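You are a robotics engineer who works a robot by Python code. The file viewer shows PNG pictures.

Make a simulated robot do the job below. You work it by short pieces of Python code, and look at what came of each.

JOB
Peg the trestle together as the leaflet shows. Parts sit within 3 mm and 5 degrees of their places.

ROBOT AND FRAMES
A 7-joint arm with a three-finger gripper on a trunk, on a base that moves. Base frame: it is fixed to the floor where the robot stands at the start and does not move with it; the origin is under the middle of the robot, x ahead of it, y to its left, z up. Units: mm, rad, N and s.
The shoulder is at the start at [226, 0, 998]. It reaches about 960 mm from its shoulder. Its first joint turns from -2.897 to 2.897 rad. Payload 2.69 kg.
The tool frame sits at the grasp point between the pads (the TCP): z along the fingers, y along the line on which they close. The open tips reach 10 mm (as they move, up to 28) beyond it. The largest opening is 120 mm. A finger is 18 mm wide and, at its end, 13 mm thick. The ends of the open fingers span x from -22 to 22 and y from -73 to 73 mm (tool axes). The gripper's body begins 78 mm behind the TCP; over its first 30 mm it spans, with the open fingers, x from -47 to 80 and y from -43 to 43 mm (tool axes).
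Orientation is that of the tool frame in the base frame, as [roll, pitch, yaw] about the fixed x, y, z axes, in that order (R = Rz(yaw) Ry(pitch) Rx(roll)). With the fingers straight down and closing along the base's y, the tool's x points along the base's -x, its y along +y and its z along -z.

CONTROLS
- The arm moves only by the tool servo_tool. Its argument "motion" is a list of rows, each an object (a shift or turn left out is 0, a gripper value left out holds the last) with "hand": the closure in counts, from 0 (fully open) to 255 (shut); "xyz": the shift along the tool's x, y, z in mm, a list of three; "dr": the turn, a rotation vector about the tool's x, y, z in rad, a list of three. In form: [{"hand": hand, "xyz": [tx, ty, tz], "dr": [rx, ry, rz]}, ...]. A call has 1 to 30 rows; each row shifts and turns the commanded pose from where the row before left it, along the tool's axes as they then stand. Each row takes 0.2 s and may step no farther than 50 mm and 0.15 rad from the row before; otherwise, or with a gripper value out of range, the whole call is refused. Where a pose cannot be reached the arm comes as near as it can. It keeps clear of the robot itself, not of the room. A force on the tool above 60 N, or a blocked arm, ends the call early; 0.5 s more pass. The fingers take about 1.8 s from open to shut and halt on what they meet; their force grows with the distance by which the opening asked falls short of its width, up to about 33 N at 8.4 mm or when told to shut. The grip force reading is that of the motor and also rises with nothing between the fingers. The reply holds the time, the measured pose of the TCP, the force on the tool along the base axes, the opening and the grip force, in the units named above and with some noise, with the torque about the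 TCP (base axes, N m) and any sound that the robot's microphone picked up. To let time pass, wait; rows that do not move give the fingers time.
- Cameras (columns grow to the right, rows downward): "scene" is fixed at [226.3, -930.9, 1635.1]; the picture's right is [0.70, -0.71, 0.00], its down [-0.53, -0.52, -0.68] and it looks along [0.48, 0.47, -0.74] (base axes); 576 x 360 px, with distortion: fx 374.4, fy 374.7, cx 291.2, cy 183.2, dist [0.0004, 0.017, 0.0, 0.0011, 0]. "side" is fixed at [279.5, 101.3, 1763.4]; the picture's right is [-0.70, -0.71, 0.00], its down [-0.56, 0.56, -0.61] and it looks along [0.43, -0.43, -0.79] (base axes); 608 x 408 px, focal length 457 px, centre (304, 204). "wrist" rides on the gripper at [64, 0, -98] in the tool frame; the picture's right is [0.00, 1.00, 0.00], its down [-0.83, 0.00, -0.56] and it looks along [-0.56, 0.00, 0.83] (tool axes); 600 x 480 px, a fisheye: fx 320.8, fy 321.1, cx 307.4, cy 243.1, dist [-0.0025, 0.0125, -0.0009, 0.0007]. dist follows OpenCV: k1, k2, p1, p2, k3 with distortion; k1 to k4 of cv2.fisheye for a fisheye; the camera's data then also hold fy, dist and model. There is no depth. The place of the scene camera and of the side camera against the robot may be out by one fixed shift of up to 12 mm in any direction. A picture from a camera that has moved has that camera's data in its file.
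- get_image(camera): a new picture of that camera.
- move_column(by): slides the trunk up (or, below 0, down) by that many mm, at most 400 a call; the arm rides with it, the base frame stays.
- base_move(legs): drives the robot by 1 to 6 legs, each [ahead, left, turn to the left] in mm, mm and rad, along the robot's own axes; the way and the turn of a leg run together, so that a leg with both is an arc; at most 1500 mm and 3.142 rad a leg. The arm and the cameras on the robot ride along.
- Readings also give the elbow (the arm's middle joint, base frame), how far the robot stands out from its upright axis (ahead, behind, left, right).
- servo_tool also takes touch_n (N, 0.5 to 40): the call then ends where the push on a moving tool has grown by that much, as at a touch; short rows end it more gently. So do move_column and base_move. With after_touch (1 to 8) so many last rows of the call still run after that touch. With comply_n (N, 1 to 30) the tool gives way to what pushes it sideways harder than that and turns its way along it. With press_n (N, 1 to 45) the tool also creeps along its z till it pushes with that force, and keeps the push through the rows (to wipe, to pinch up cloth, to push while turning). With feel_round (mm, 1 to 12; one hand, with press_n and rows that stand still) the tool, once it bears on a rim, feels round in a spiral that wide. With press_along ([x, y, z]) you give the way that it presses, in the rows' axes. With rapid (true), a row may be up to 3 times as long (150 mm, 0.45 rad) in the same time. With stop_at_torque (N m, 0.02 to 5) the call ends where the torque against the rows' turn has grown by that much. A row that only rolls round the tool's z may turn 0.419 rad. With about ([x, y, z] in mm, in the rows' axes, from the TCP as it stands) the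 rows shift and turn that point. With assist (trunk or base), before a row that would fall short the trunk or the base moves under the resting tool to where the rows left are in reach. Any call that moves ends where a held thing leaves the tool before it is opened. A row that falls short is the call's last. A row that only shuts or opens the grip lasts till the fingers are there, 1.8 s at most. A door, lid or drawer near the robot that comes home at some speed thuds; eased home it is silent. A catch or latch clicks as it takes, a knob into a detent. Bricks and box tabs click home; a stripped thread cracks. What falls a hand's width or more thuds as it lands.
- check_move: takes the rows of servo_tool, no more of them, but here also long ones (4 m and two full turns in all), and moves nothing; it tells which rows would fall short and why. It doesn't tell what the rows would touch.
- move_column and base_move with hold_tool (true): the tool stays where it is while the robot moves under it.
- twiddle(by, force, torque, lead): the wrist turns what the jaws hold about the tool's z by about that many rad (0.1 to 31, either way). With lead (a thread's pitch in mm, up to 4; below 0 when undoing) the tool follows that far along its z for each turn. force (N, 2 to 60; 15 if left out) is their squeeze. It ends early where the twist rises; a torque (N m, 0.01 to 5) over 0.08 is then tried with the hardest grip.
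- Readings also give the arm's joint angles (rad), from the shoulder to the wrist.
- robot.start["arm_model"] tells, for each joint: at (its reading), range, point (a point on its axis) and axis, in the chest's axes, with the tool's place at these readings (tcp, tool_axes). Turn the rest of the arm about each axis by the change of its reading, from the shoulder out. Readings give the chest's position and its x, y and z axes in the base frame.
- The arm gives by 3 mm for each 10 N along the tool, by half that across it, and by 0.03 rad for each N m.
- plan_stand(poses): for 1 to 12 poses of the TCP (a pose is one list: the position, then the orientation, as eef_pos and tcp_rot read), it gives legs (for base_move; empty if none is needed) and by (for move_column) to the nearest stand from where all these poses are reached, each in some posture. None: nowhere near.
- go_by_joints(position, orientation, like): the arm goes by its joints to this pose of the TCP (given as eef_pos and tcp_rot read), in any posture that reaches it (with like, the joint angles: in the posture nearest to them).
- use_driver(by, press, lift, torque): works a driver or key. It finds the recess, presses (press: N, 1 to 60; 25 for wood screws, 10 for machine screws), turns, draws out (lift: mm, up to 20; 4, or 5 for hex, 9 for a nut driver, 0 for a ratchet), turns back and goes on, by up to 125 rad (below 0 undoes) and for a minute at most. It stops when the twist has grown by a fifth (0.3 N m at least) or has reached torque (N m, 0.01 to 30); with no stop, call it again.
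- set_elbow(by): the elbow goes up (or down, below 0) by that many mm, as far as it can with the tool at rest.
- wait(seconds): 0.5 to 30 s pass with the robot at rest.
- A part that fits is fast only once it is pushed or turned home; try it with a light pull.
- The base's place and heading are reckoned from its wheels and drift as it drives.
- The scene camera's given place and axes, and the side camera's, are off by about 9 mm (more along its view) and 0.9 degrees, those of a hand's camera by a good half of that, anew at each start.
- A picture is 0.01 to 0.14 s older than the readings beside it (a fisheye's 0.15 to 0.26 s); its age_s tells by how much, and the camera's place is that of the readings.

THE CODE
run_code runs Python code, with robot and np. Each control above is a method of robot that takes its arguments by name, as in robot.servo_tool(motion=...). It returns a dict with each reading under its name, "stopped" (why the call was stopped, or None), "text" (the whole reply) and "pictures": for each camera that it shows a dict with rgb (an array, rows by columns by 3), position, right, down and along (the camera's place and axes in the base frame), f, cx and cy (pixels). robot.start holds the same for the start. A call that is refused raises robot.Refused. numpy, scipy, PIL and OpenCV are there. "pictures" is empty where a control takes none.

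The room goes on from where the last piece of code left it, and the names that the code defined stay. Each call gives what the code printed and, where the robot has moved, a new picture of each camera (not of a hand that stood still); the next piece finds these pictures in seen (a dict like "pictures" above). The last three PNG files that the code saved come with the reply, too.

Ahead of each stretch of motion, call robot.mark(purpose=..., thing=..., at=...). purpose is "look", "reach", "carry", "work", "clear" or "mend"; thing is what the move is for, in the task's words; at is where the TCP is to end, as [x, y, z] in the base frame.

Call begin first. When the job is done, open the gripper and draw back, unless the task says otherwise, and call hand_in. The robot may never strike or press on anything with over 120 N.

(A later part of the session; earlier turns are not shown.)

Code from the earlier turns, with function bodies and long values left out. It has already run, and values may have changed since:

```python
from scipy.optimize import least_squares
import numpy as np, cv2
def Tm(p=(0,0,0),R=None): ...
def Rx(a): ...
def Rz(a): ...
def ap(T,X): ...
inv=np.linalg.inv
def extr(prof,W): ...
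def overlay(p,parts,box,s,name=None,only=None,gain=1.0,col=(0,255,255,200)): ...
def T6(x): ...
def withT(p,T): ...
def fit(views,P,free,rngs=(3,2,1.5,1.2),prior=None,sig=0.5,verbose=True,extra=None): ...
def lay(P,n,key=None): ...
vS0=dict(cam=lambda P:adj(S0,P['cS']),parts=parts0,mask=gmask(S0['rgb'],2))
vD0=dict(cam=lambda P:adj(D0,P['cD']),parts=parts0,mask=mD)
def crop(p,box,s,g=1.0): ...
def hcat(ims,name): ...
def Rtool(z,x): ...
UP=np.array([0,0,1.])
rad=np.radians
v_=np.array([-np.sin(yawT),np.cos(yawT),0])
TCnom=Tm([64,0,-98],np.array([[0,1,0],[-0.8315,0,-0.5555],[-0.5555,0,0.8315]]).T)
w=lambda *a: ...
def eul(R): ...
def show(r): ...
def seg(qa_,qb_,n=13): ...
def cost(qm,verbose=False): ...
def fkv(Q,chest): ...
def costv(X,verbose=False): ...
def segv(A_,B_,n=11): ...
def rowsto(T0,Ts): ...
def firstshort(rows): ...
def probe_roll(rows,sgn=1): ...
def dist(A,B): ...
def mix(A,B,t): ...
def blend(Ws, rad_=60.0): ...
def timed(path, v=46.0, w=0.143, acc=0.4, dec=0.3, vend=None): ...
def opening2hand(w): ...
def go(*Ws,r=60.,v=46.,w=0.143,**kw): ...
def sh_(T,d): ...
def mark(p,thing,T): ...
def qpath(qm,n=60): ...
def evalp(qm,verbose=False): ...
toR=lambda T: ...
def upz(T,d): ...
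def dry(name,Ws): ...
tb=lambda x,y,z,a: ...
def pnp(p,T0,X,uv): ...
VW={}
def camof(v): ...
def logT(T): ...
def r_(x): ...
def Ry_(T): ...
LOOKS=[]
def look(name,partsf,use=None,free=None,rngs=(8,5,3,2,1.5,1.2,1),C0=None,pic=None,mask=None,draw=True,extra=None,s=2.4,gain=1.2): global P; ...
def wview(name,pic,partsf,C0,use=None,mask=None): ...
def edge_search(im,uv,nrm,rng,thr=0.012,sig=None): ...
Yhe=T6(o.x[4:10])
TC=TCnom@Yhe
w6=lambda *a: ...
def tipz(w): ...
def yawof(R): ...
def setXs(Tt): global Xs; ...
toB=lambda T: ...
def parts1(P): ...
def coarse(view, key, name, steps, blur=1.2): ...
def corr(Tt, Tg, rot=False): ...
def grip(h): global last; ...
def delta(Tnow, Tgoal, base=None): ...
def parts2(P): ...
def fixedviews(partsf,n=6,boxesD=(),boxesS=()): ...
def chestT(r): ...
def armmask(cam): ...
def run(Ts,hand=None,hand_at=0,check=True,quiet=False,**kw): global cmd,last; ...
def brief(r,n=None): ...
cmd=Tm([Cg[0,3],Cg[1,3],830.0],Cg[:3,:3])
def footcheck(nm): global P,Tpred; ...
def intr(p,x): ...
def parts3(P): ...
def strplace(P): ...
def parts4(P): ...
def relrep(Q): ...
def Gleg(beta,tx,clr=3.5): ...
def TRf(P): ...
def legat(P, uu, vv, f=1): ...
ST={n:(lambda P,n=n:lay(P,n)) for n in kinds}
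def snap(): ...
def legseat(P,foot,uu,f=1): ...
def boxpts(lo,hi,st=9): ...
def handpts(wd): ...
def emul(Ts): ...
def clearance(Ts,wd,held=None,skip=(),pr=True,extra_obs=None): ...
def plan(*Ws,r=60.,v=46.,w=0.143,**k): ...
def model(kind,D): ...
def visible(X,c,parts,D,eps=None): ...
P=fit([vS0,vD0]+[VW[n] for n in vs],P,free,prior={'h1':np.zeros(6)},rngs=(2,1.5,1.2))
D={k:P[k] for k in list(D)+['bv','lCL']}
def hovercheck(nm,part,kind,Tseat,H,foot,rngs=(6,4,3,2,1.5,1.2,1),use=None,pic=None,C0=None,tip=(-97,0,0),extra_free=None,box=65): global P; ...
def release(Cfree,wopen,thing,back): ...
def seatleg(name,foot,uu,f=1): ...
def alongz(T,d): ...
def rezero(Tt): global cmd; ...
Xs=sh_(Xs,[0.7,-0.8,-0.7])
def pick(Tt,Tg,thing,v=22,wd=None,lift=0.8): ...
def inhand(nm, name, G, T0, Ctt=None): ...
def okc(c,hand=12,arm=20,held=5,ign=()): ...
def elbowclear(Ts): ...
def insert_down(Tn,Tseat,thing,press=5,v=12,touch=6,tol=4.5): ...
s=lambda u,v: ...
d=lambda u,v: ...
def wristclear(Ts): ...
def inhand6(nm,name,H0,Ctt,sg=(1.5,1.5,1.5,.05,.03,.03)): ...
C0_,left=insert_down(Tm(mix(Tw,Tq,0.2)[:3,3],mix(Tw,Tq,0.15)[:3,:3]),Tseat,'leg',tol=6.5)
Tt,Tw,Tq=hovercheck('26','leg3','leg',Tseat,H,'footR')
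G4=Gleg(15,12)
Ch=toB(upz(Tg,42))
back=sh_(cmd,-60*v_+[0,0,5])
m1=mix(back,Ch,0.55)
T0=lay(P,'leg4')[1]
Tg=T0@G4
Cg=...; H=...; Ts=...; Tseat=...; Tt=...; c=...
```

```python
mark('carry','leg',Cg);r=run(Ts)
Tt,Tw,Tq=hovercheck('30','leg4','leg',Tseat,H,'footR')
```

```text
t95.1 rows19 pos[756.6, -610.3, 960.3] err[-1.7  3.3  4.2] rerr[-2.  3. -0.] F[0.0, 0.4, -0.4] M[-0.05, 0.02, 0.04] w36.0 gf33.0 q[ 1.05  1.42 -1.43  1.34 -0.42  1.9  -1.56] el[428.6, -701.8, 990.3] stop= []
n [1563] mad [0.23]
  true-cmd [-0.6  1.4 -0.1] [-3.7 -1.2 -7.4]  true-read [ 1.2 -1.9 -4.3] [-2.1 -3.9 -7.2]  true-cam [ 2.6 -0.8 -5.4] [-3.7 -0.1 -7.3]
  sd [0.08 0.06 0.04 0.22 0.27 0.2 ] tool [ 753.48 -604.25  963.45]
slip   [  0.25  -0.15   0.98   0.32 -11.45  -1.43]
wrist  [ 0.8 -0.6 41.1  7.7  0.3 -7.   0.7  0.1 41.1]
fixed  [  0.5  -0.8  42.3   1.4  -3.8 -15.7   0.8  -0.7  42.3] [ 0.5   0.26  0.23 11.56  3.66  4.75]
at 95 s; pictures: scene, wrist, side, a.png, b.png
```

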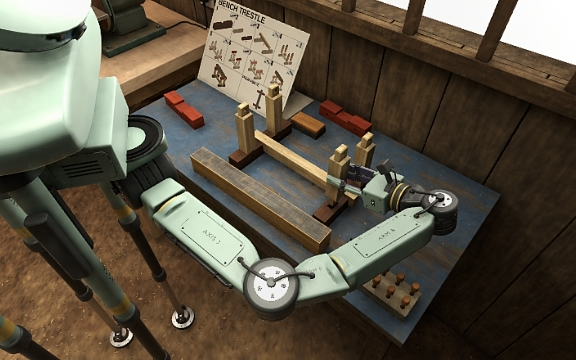

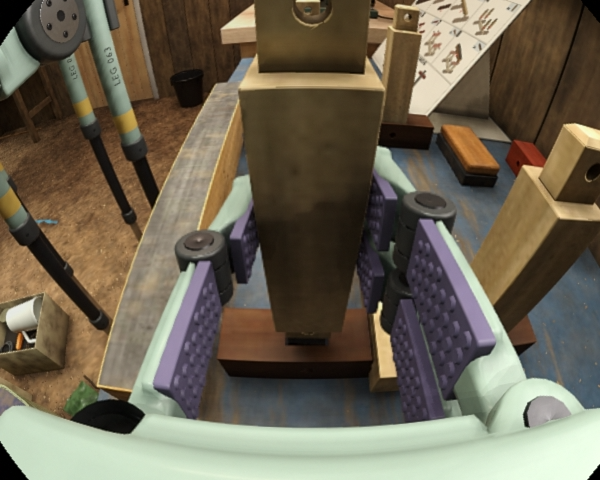

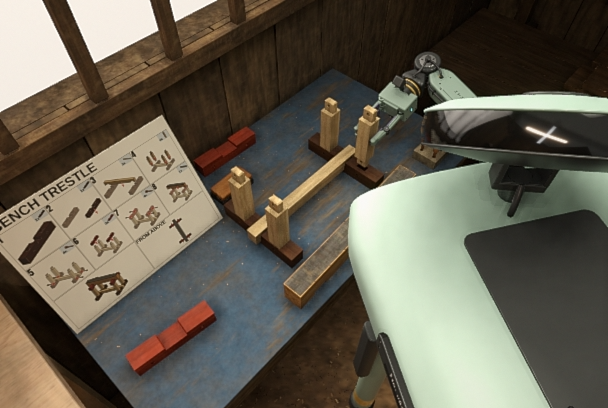

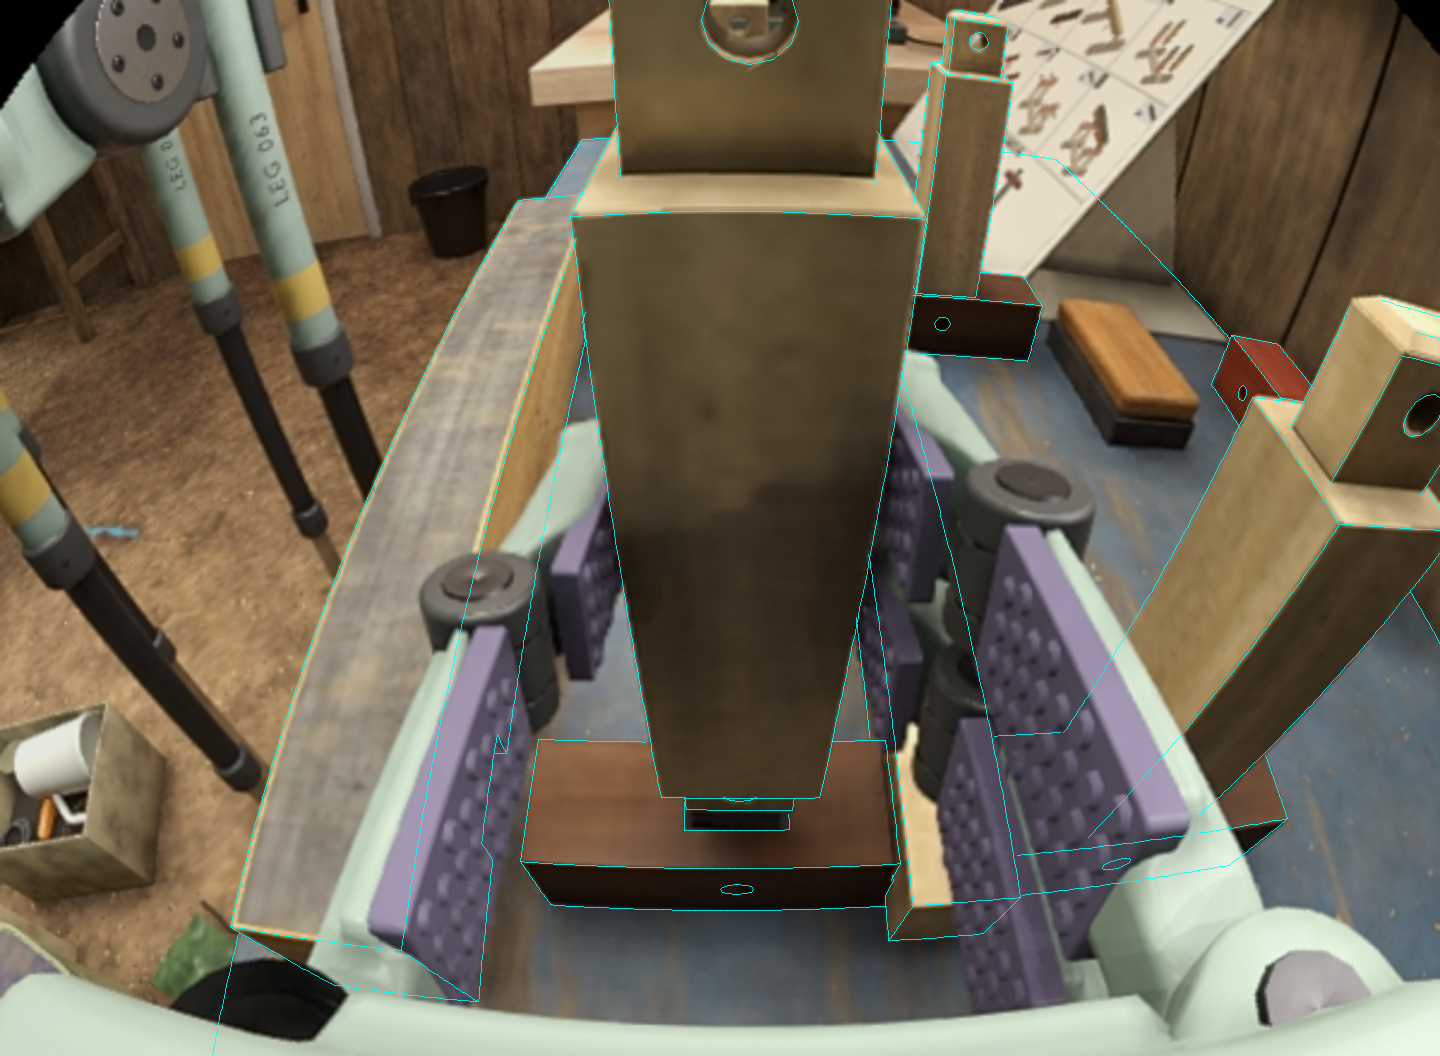

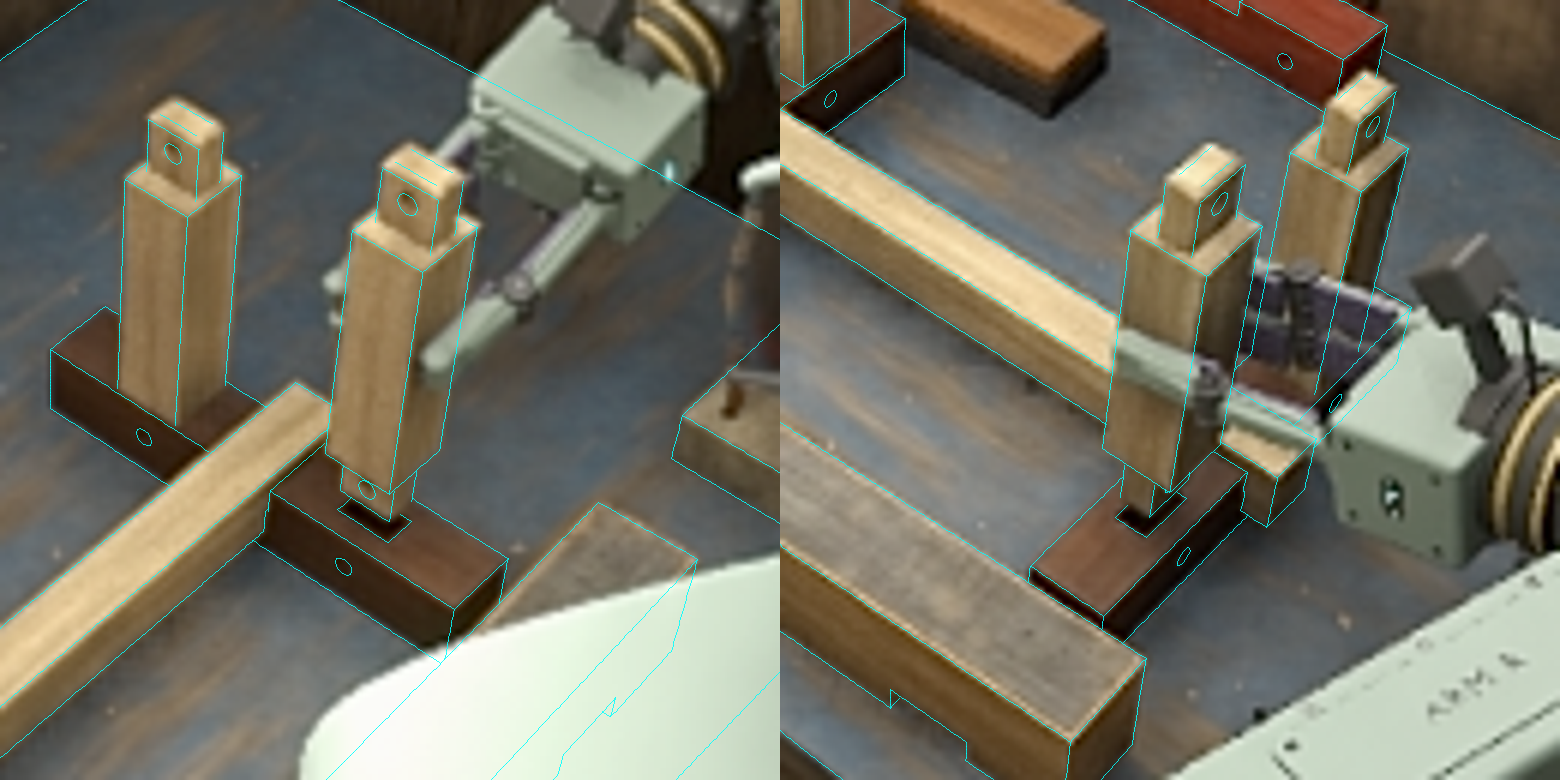

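```python
H=hovercheck.H
C0_,left=insert_down(Tm(mix(Tw,Tq,0.3)[:3,3],mix(Tw,Tq,0.3)[:3,:3]),Tseat,'leg',tol=7)
Tt,Tw,Tq=hovercheck('31','leg4','leg',Tseat,H,'footR')
```

```text
t97.7 rows7 pos[756.5, -609.8, 918.0] err[-1.3  3.1  0. ] rerr[ 4.  2. -3.] F[1.1, 1.2, -1.0] M[-0.04, 0.02, 0.01] w36.0 gf32.9 q[ 1.05  1.38 -1.48  1.33 -0.47  1.9  -1.62] el[431.2, -700.1, 969.3] stop=stopped in row 7: the force on the tool changed by as much as was asked; the commanded pose now lies on the ro []
left 3.2
t98.6 rows4 pos[758.0, -611.2, 916.5] err[0.2 1.7 3.5] rerr[ 4.  2. -3.] F[0.8, 0.6, 6.7] M[-0.03, 0.11, -0.02] w36.0 gf32.6 q[ 1.05  1.38 -1.48  1.33 -0.47  1.9  -1.62] el[428.8, -699.7, 970.6] stop= ['mean force: [0.35, -0.04, 7.21]']
n [1483] mad [0.28]
  true-cmd [-0.4  1.6  0.1] [ 5.7 -4.1 -7.2]  true-read [-0.6 -0.1 -3.4] [ 1.4 -6.2 -4.4]  true-cam [ 2.2 -1.5 -4. ] [ 0.2 -1.4 -6.7]
  sd [0.08 0.06 0.04 0.26 0.29 0.19] tool [ 753.09 -603.34  920.57]
slip   [ 0.29 -0.05 -0.28 -1.39  2.97  1.06]
wrist  [ 0.3  0.6 -1.4  8.1 -3.1  1.4  0.6  1.4 -1.4]
fixed  [ 0.1 -0.2  0.3 -0.7 -5.  -5.1  0.6 -0.3  0.3] [ 0.6   0.29  0.28 12.39  4.4   4.88]
at 99 s; pictures: scene, wrist, side, a.png, b.png
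```

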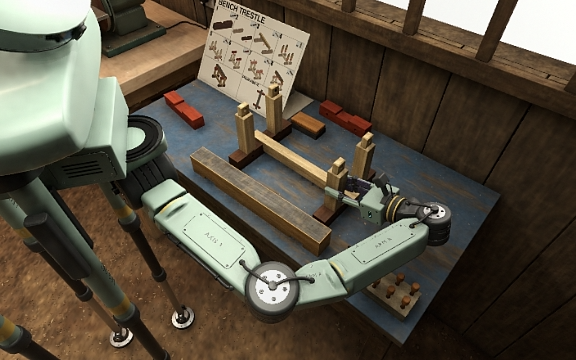

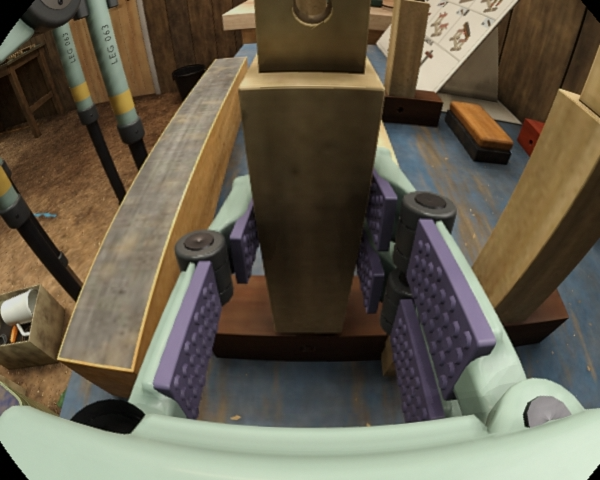

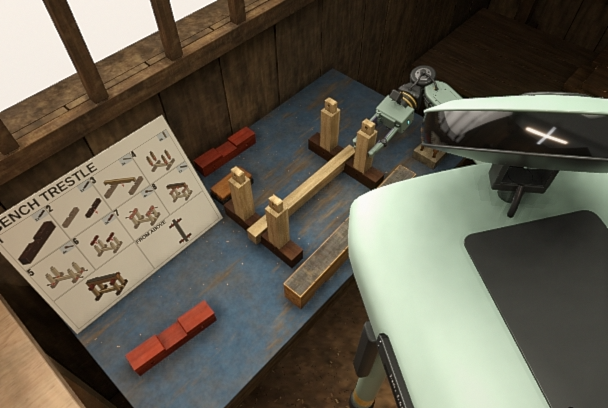

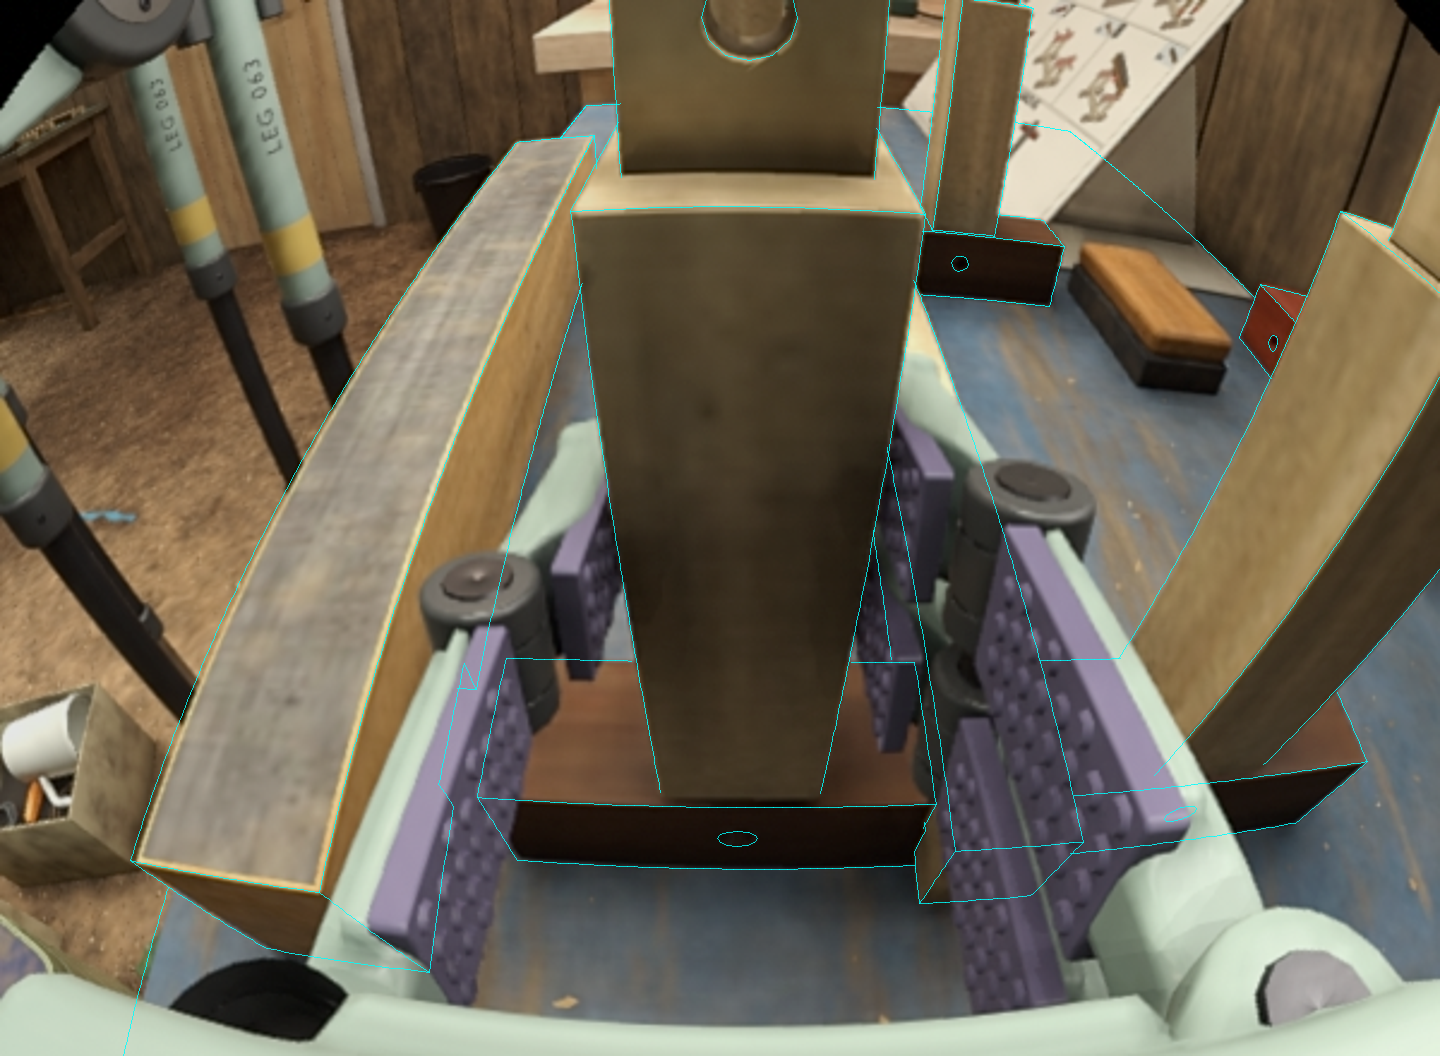

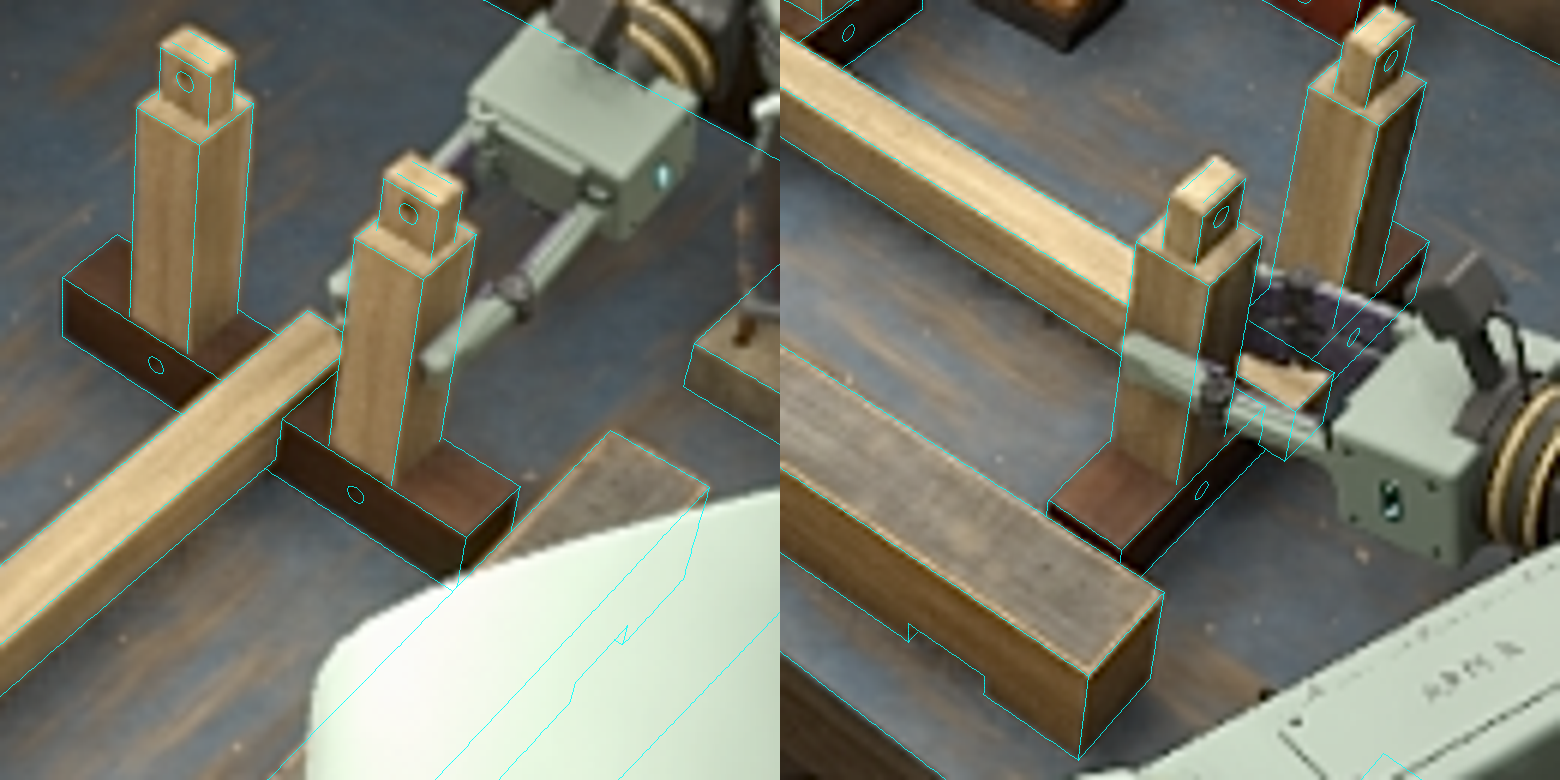

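```python
back=sh_(C0_,-50*v_+[0,0,5])
r=release(upz(C0_,-1),56,'leg',back);seatleg('leg4','footR',-60)
Tt=look('32',snap(),free={'sleg4':[.4,.5,.5,.02,.01,.01]},rngs=(10,7,5,3,2,1.5,1.2,1),C0=Tt@TC,draw=False);print(P['sleg4']*[1,1,1,1e3,1e3,1e3]);rezero(Tt)
_model1=model
def model(kind,D):
    if kind!='peg':return _model1(kind,D)
    R,HL,r,SL,c,tl,tr=[D['p'+k] for k in('R','HL','r','SL','c','TL','TR')]
    def arc(z,rad_,a0,a1,n):
        t=np.linspace(a0,a1,n+1);k=rad_/np.cos((a1-a0)/n/2)**.5;Q=np.c_[k*np.cos(t),k*np.sin(t),np.full(n+1,z)];return [[Q[i],Q[i+1]] for i in range(n)]
    E=[]
    for s_ in(-1,1):
        E+=[[[0,s_*R,-HL+c+1],[0,s_*R,-1]],[[0,s_*r,0],[0,s_*r,SL-tl]]]
        E+=[[[0,s_*r,SL-tl],[0,s_*tr,SL]]]
    E+=arc(-HL,R-c,np.pi/2+.3,1.5*np.pi-.3,10)+arc(0,R,-np.pi/2+.3,np.pi/2-.3,10)+arc(SL,tr,-1.2,1.2,4)
    B=[([-a,-b,-HL],[a,b,0]) for a,b in((.7*R+.4,.7*R+.4),(.92*R+.4,.38*R+.4),(.38*R+.4,.92*R+.4))]+[([-r*.8,-r*.8,0],[r*.8,r*.8,SL-tl])]
    return np.array(E,float),np.array(B,float)
P.update(pR=8.,pHL=18.,pr=4.,pSL=44.,pc=1.,pTL=4.,pTR=2.5,pZ=50.,pDX=36.,pDY=36.)
def face(T,c):
    d=T[:3,:3].T@(c-T[:3,3]);return T@Tm([0,0,0],Rz(np.arctan2(d[1],d[0])))
def pegrack(P,i,j):  # i: column 0..3 from the left, j: row 0 near / 1 far
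    return ST['rack'](P)[1]@Tm([(1.5-i)*P['pDY'],(0.5-j)*P['pDX'],P['pZ']],Rx(np.pi))
for i in range(4):
    for j in range(2):
        P[f'dp{i}{j}']=np.zeros(6);ST[f'peg{i}{j}']=lambda P,i=i,j=j:('peg',pegrack(P,i,j)@T6(P[f'dp{i}{j}']))
def facing(pf,c):return lambda P:{n:((k,face(T,c)) if k=='peg' else (k,T)) for n,(k,T) in pf(P).items()}
pegs0={n:f for n,f in ST.items() if n.startswith('peg')}
def withpegs(v):
    c=v['cam'](P)['position'];pf=v['parts']
    return dict(cam=v['cam'],parts=facing(lambda P:{**pf(P),**{n:f(P) for n,f in pegs0.items()}},c),mask=v.get('mask'),use=list(pegs0)+['rack'])
vp=[withpegs(VW[n]) for n in('2','23','24','28','29')]+[withpegs(vS0),withpegs(vD0)]
P=fit(vp,P,{'pR':1,'pHL':2,'pr':1,'pZ':3,'pDX':2,'pDY':2,'rack0':[1,1,.5],'pc':.5},rngs=(3,2,1.5,1));print({k:float(round(P[k],2)) for k in P if k[0]=='p'},P['rack0'])
D={k:P[k] for k in list(D)+[k for k in P if k[0]=='p']}
hcat([overlay(vp[3]['cam'](P),vp[3]['parts'](P),(260,320,430,400),8,gain=1.3)],'a.png');crop(VW['28']['pic'],(260,320,430,400),8,1.3).save('b.png')
```

```text
t99.8 rowsNone pos[758.2, -610.3, 919.2] err[0.4 2.6 2.2] rerr[ 5.  3. -3.] F[0.7, -0.1, -0.2] M[0.01, 0.01, 0.0] w56.3 gf0.0 q[ 1.05  1.38 -1.48  1.33 -0.47  1.9  -1.62] el[429.0, -700.8, 971.2] stop= ['mean force: [-0.29, -0.07, -0.46]']
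n [1539] mad [0.29]
  true-cmd [-0.5  1.3 -1.5] [ 3.4 -1.9 -7.9]  true-read [-0.9 -1.3 -3.7] [-1.8 -5.1 -5. ]  true-cam [ 0.3 -1.9 -4.1] [-2.4 -1.4 -6. ]
  sd [0.08 0.06 0.04 0.24 0.28 0.19] tool [ 752.99 -603.59  922.92]
[ 2.49 -0.06 -0.15  3.41 15.46  0.42]
n [270, 265, 178, 436, 386, 271, 170] mad [0.27, 0.19, 0.19, 0.28, 0.25, 0.22, 0.19]
{'pR': 8.09, 'pHL': 18.26, 'pr': 4.13, 'pSL': 44.0, 'pc': 1.58, 'pTL': 4.0, 'pTR': 2.5, 'pZ': 51.74, 'pDX': 39.61, 'pDY': 36.1} [ 662.84 -816.3    92.24]
at 100 s; pictures: scene, wrist, side, a.png, b.png
```

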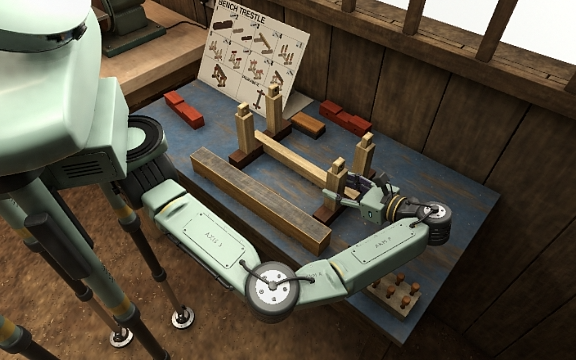

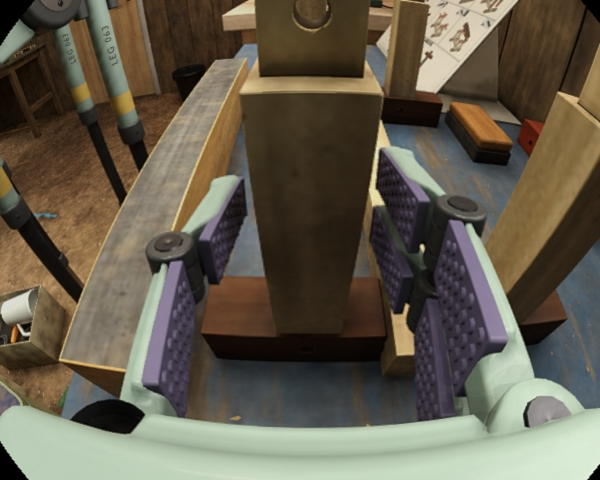

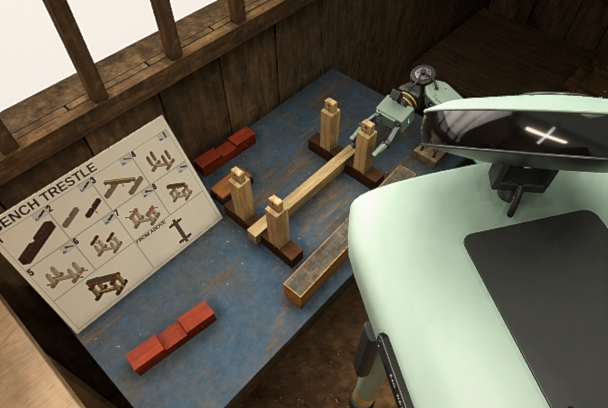

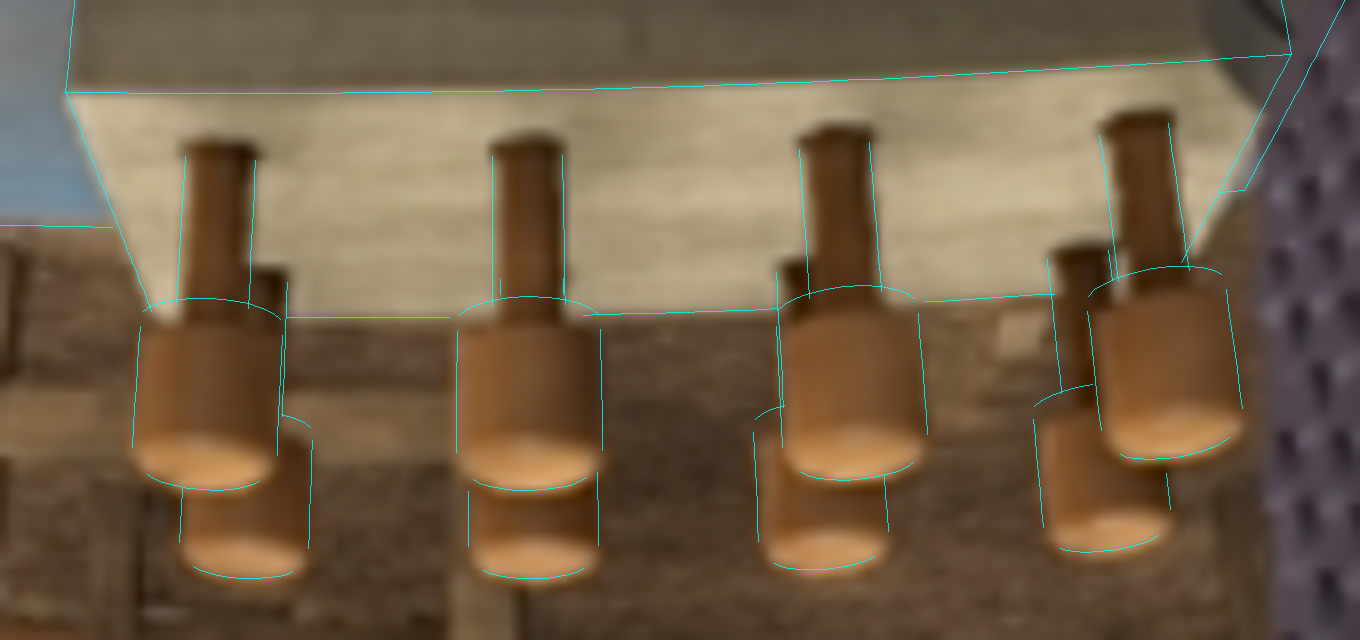

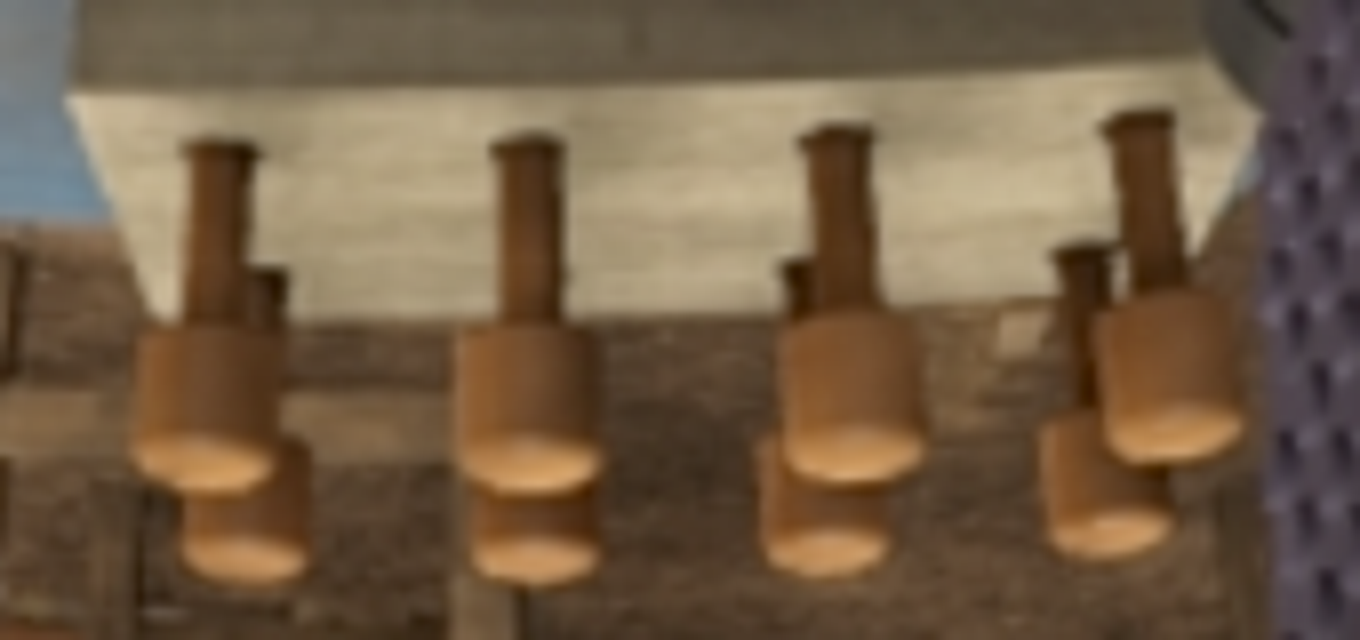

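```python
P['sleg4']=np.zeros(6);P['sleg3']=np.zeros(6)
P['pZ']=54.;P['pHL']=16.
P=fit(vp,P,{'pR':1,'pHL':1,'pr':1,'pZ':1,'pDX':2,'pDY':2,'pc':.5},rngs=(1.5,1,1));print({k:float(round(P[k],2)) for k in P if k[0]=='p'})
D={k:P[k] for k in D}
def Hpeg(alpha,zt=17.5):
    # peg pose in the tool frame
    a=rad(alpha);pz=np.array([-np.sin(a),0,np.cos(a)]);R=Rtool(pz,[0,0,-1])
    return Tm(np.array([0,0,zt])+8*pz,R)
def pegpickT(name,alpha,zt=17.5):
    T=ST[name](P)[1];h=ST['rack'](P)[1][:3,:3]@[0,-1,0];a=rad(alpha);R=Rtool(h*np.sin(a)-UP*np.cos(a),UP)
    return Tm(ap(T,[0,0,-8])-zt*R[:,2],R)
Tg=pegpickT('peg00',70);Ch=toB(alongz(Tg,-42));print(Tg)
back=sh_(cmd,-52*v_+[0,0,12]);m1=mix(back,Ch,0.5);m1[:3,3]=[665,-722,975]
Ts=plan(back,m1,sh_(Ch,[-8,0,35]),Ch,r=[25,90,25],acc=0.25)
SK=tuple(n for n in ST if n.startswith('peg'))
c=clearance(Ts,56,skip=SK);print(elbowclear(Ts));print(robot.check_move(motion=rowsto(cmd,Ts+[toB(Tg),toB(upz(Tg,80))]))['text'])
```

```text
n [286, 268, 187, 467, 399, 266, 169] mad [0.27, 0.18, 0.15, 0.29, 0.24, 0.18, 0.18]
{'pR': 8.13, 'pHL': 15.1, 'pr': 4.15, 'pSL': 44.0, 'pc': 1.87, 'pTL': 4.0, 'pTR': 2.5, 'pZ': 55.01, 'pDX': 39.73, 'pDY': 36.06}
[[   0.34    0.04    0.94  624.45]
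 [   0.01   -1.      0.04 -763.66]
 [   0.94    0.     -0.34  873.66]
 [   0.      0.      0.      1.  ]]
rows 16 {'hand-leg4': (9.6, 1)} lim [0.75 0.51 0.76 0.54 2.43 0.05 1.23] qend [ 2.1   1.61 -1.8   2.02 -0.36  0.65 -1.48]
(161, 'beam', array([ 431., -698.,  995.]))
every row is in reach
at 100 s; pictures: scene, wrist, side
```

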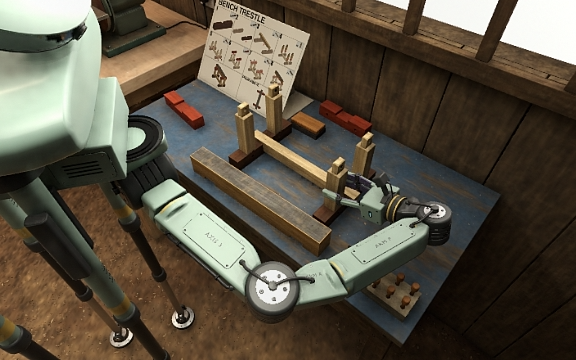

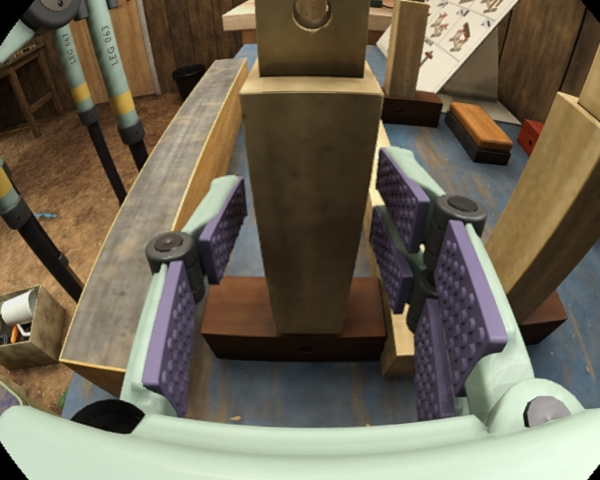

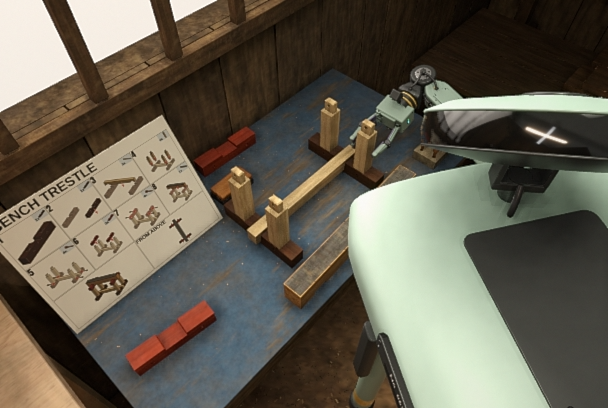

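```python
mark('reach','peg',toB(Tg));r=run(Ts,hand=opening2hand(24),hand_at=5)
def snapf(c):return facing(snap(),c)
def plook(nm,free=None,C0=None,rngs=(12,8,6,4,3,2,1.5,1.2,1),**k):
    C0=Xs@cmd@TC if C0 is None else C0
    return look(nm,snapf(C0[:3,3]),free=free,C0=C0,rngs=rngs,**k)
Tt=plook('33')
```

```text
t104.0 rows16 pos[585.6, -767.4, 883.5] err[-1.4  3.3  2.9] rerr[ 5.  4. -2.] F[-0.4, 0.4, -0.3] M[-0.05, 0.02, 0.0] w24.6 gf0.0 q[ 2.08  0.85 -1.29  2.04 -1.26  1.22 -0.82] el[180.5, -506.2, 807.5] stop= []
n [1498] mad [0.23]
  true-cmd [-2.5  2.   3.2] [ 0.4  4.7 -6.8]  true-read [-1.1 -1.3  0.3] [-4.2  0.8 -5.1]  true-cam [ 0.  -1.  -0.1] [ 0.7 -0.3 -6.4]
  sd [0.08 0.08 0.06 0.38 0.3  0.15] tool [ 582.55 -763.21  891.18]
at 104 s; pictures: scene, wrist, side, a.png
```

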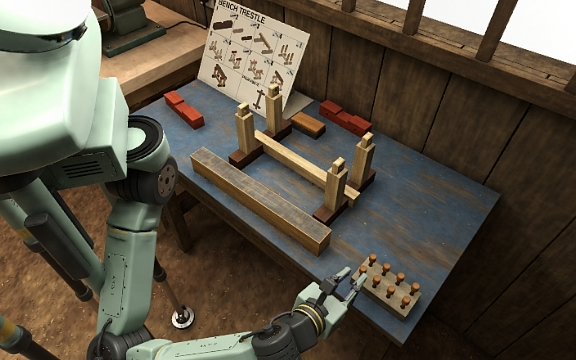

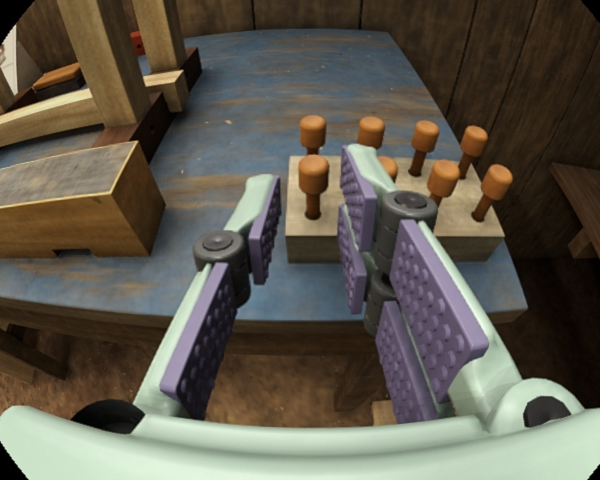

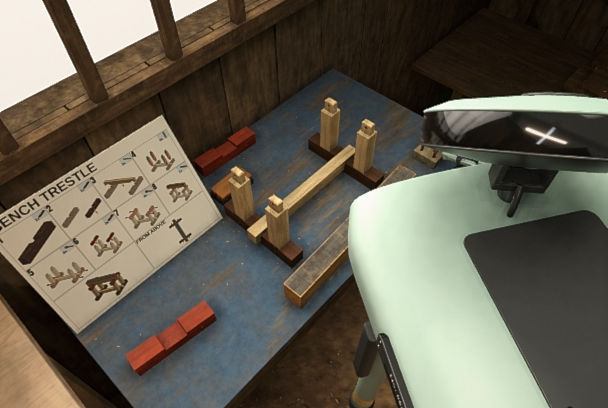

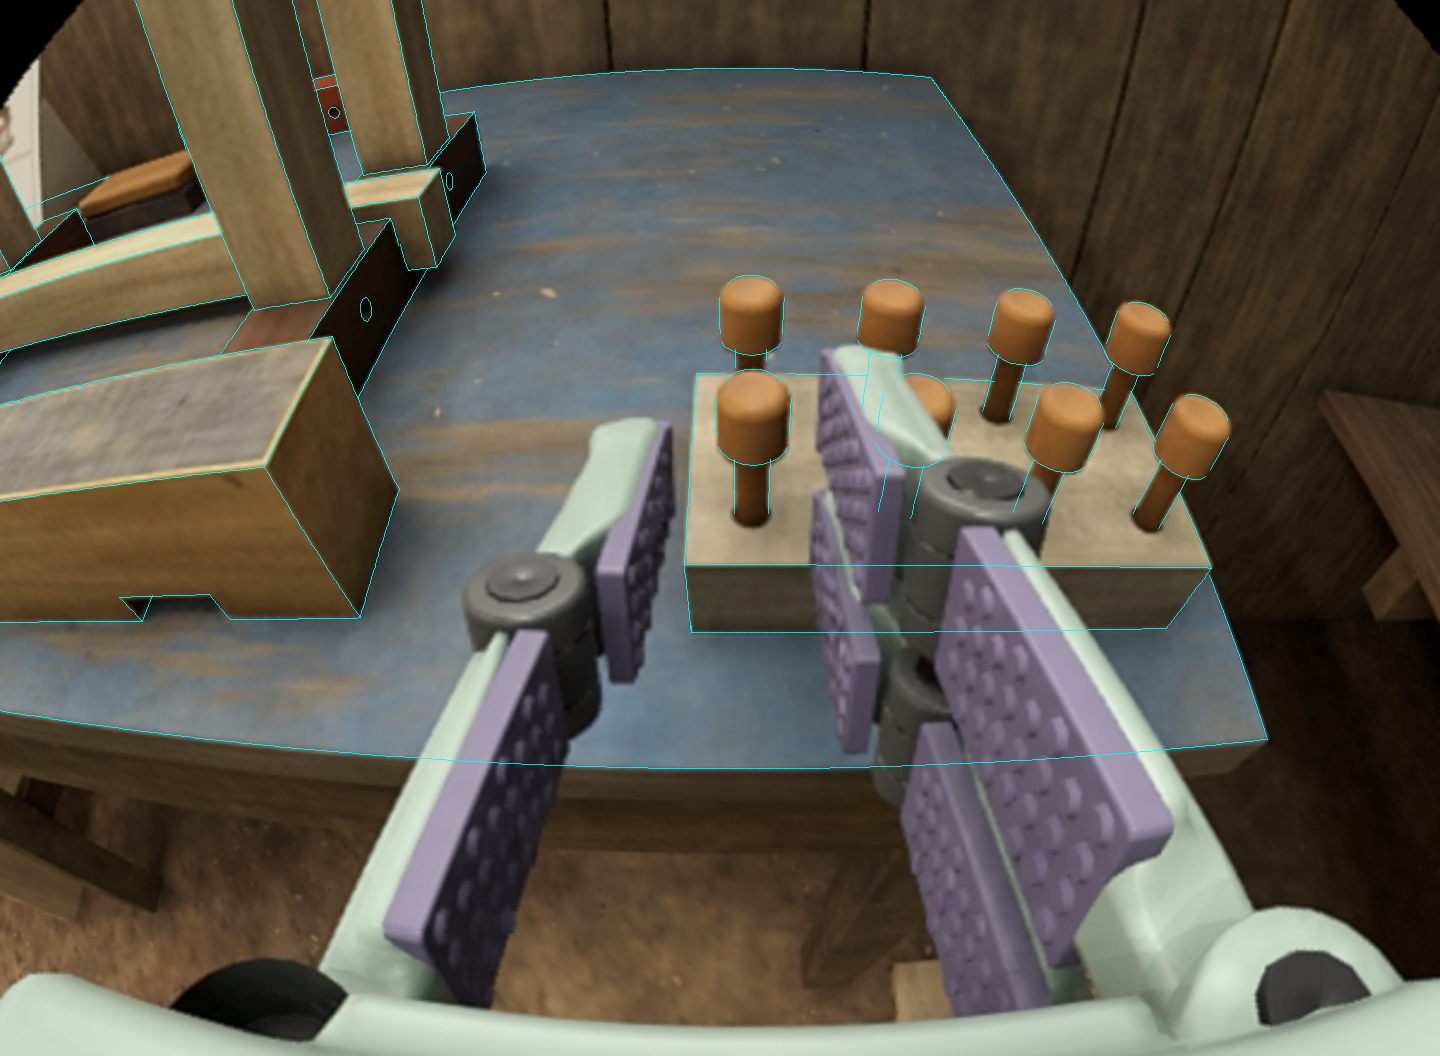

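```python
L_=[l for l in LOOKS if l['name'] not in('3','15','21','26','31','6','7','8')]
def r2(x):
    X_=T6(x[:6]);Y_=T6(x[6:12]);r=[]
    for l in L_:
        G=mix(l['G']@inv(TCnom),l['read'],0.4);e=logT(inv(X_@G)@camof(l['view'])@inv(TCnom@Y_));r+=list(e/[1,1,1,.003,.003,.003])
    return np.array(r)
o=least_squares(r2,np.r_[logT(Xs),logT(Yhe)]);TCb=TCnom@T6(o.x[6:]);print(o.x[:6]*[1,1,1,1e3,1e3,1e3],logT(Xs)*[1,1,1,1e3,1e3,1e3],TCb[:3,3],logT(TCb@inv(TC))*[1,1,1,1e3,1e3,1e3],o.fun.reshape(-1,6).std(0))
_model2=model
def model(kind,D):
    if kind!='pad':return _model2(kind,D)
    W_,L,Tk=D['aW'],D['aL'],D['aT']
    E=extr([(-W_/2,-L),(W_/2,-L),(W_/2,0),(-W_/2,0)],Tk);E=np.array(E,float)+[0,Tk/2,0]
    E=E[(E[:,:,1].max(1)<.1)|(E[:,:,2].max(1)<-L+.1)]
    return E,np.array([([-W_/2,0,-L],[W_/2,Tk,0])])
P.update(aW=18.,aL=48.,aT=4.,tc=np.zeros(6))
pv=[]
for n,wd in(('0',119.8),('1',72.7),('2',72.7),('16',56.6),('27',56.3),('33',24.6)):
    P['tz'+n]=tipz(wd);pic=VW[n]['pic']
    def pf(P,n=n,wd=wd):return {'t':('pad',Tm([0,-wd/2,P['tz'+n]],Rz(np.pi))),'f1':('pad',Tm([13,wd/2,P['tz'+n]])),'f2':('pad',Tm([-13,wd/2,P['tz'+n]]))}
    pv.append(dict(cam=lambda P,pic=pic:withT(intr(pic,P['wi']),T6(P['tc'])@TC),parts=pf))
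fr={'tc':[2,2,2,.004,.004,.004],'aW':1,'aL':2,'aT':1,'tz0':0.3};fr.update({'tz'+n:2 for n in('1','2','16','27','33')})
Pp=fit(pv,P,fr,rngs=(5,4,3,2,1.5));print({k:(Pp[k]*[1,1,1,1e3,1e3,1e3] if k=='tc' else round(Pp[k],1)) for k in fr},(T6(Pp['tc'])@TC)[:3,3])
Dk=dict(D);D.update({k:Pp[k] for k in('aW','aL','aT')})
overlay(pv[-1]['cam'](Pp),pv[-1]['parts'](Pp),(190,130,450,330),6,'a.png')
v33=dict(VW['33']);v33['use']=list(SK)+['rack']
P=fit([v33]+vp[3:5],P,{'v33':[1,1,1,.002,.002,.002],'pR':1,'pHL':1,'pr':1,'pZ':1,'pDX':2,'pDY':2,'pc':.5,'rack0':[1,1,.3]},rngs=(2,1.5,1));print({k:float(round(P[k],2)) for k in P if k[0]=='p'});D={k:P[k] for k in D}
```

```text
[-12.33  -4.48   4.7   -1.35   0.27  14.7 ] [-13.12  -3.15   7.42   0.     0.    14.58] [ 56.95   0.25 -94.65] [-0.97  0.39 -1.   -4.65  0.16 -0.67] [1.22 0.93 1.07 0.82 0.99 1.22]
n [370, 335, 337, 334, 322, 268] mad [0.43, 0.36, 0.36, 0.46, 0.48, 0.59]
{'tc': array([-2.92, -0.08,  0.57, -4.52,  1.88, -5.68]), 'aW': np.float64(17.1), 'aL': np.float64(48.1), 'aT': np.float64(4.1), 'tz0': np.float64(10.0), 'tz1': np.float64(24.4), 'tz2': np.float64(24.5), 'tz16': np.float64(26.5), 'tz27': np.float64(26.2), 'tz33': np.float64(25.6)} [ 54.84  -0.5  -93.18]
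n [500, 469, 400] mad [0.17, 0.27, 0.26]
{'pR': 8.05, 'pHL': 15.05, 'pr': 4.09, 'pSL': 44.0, 'pc': 2.09, 'pTL': 4.0, 'pTR': 2.5, 'pZ': 54.98, 'pDX': 40.13, 'pDY': 36.04}
at 104 s; pictures: a.png
```

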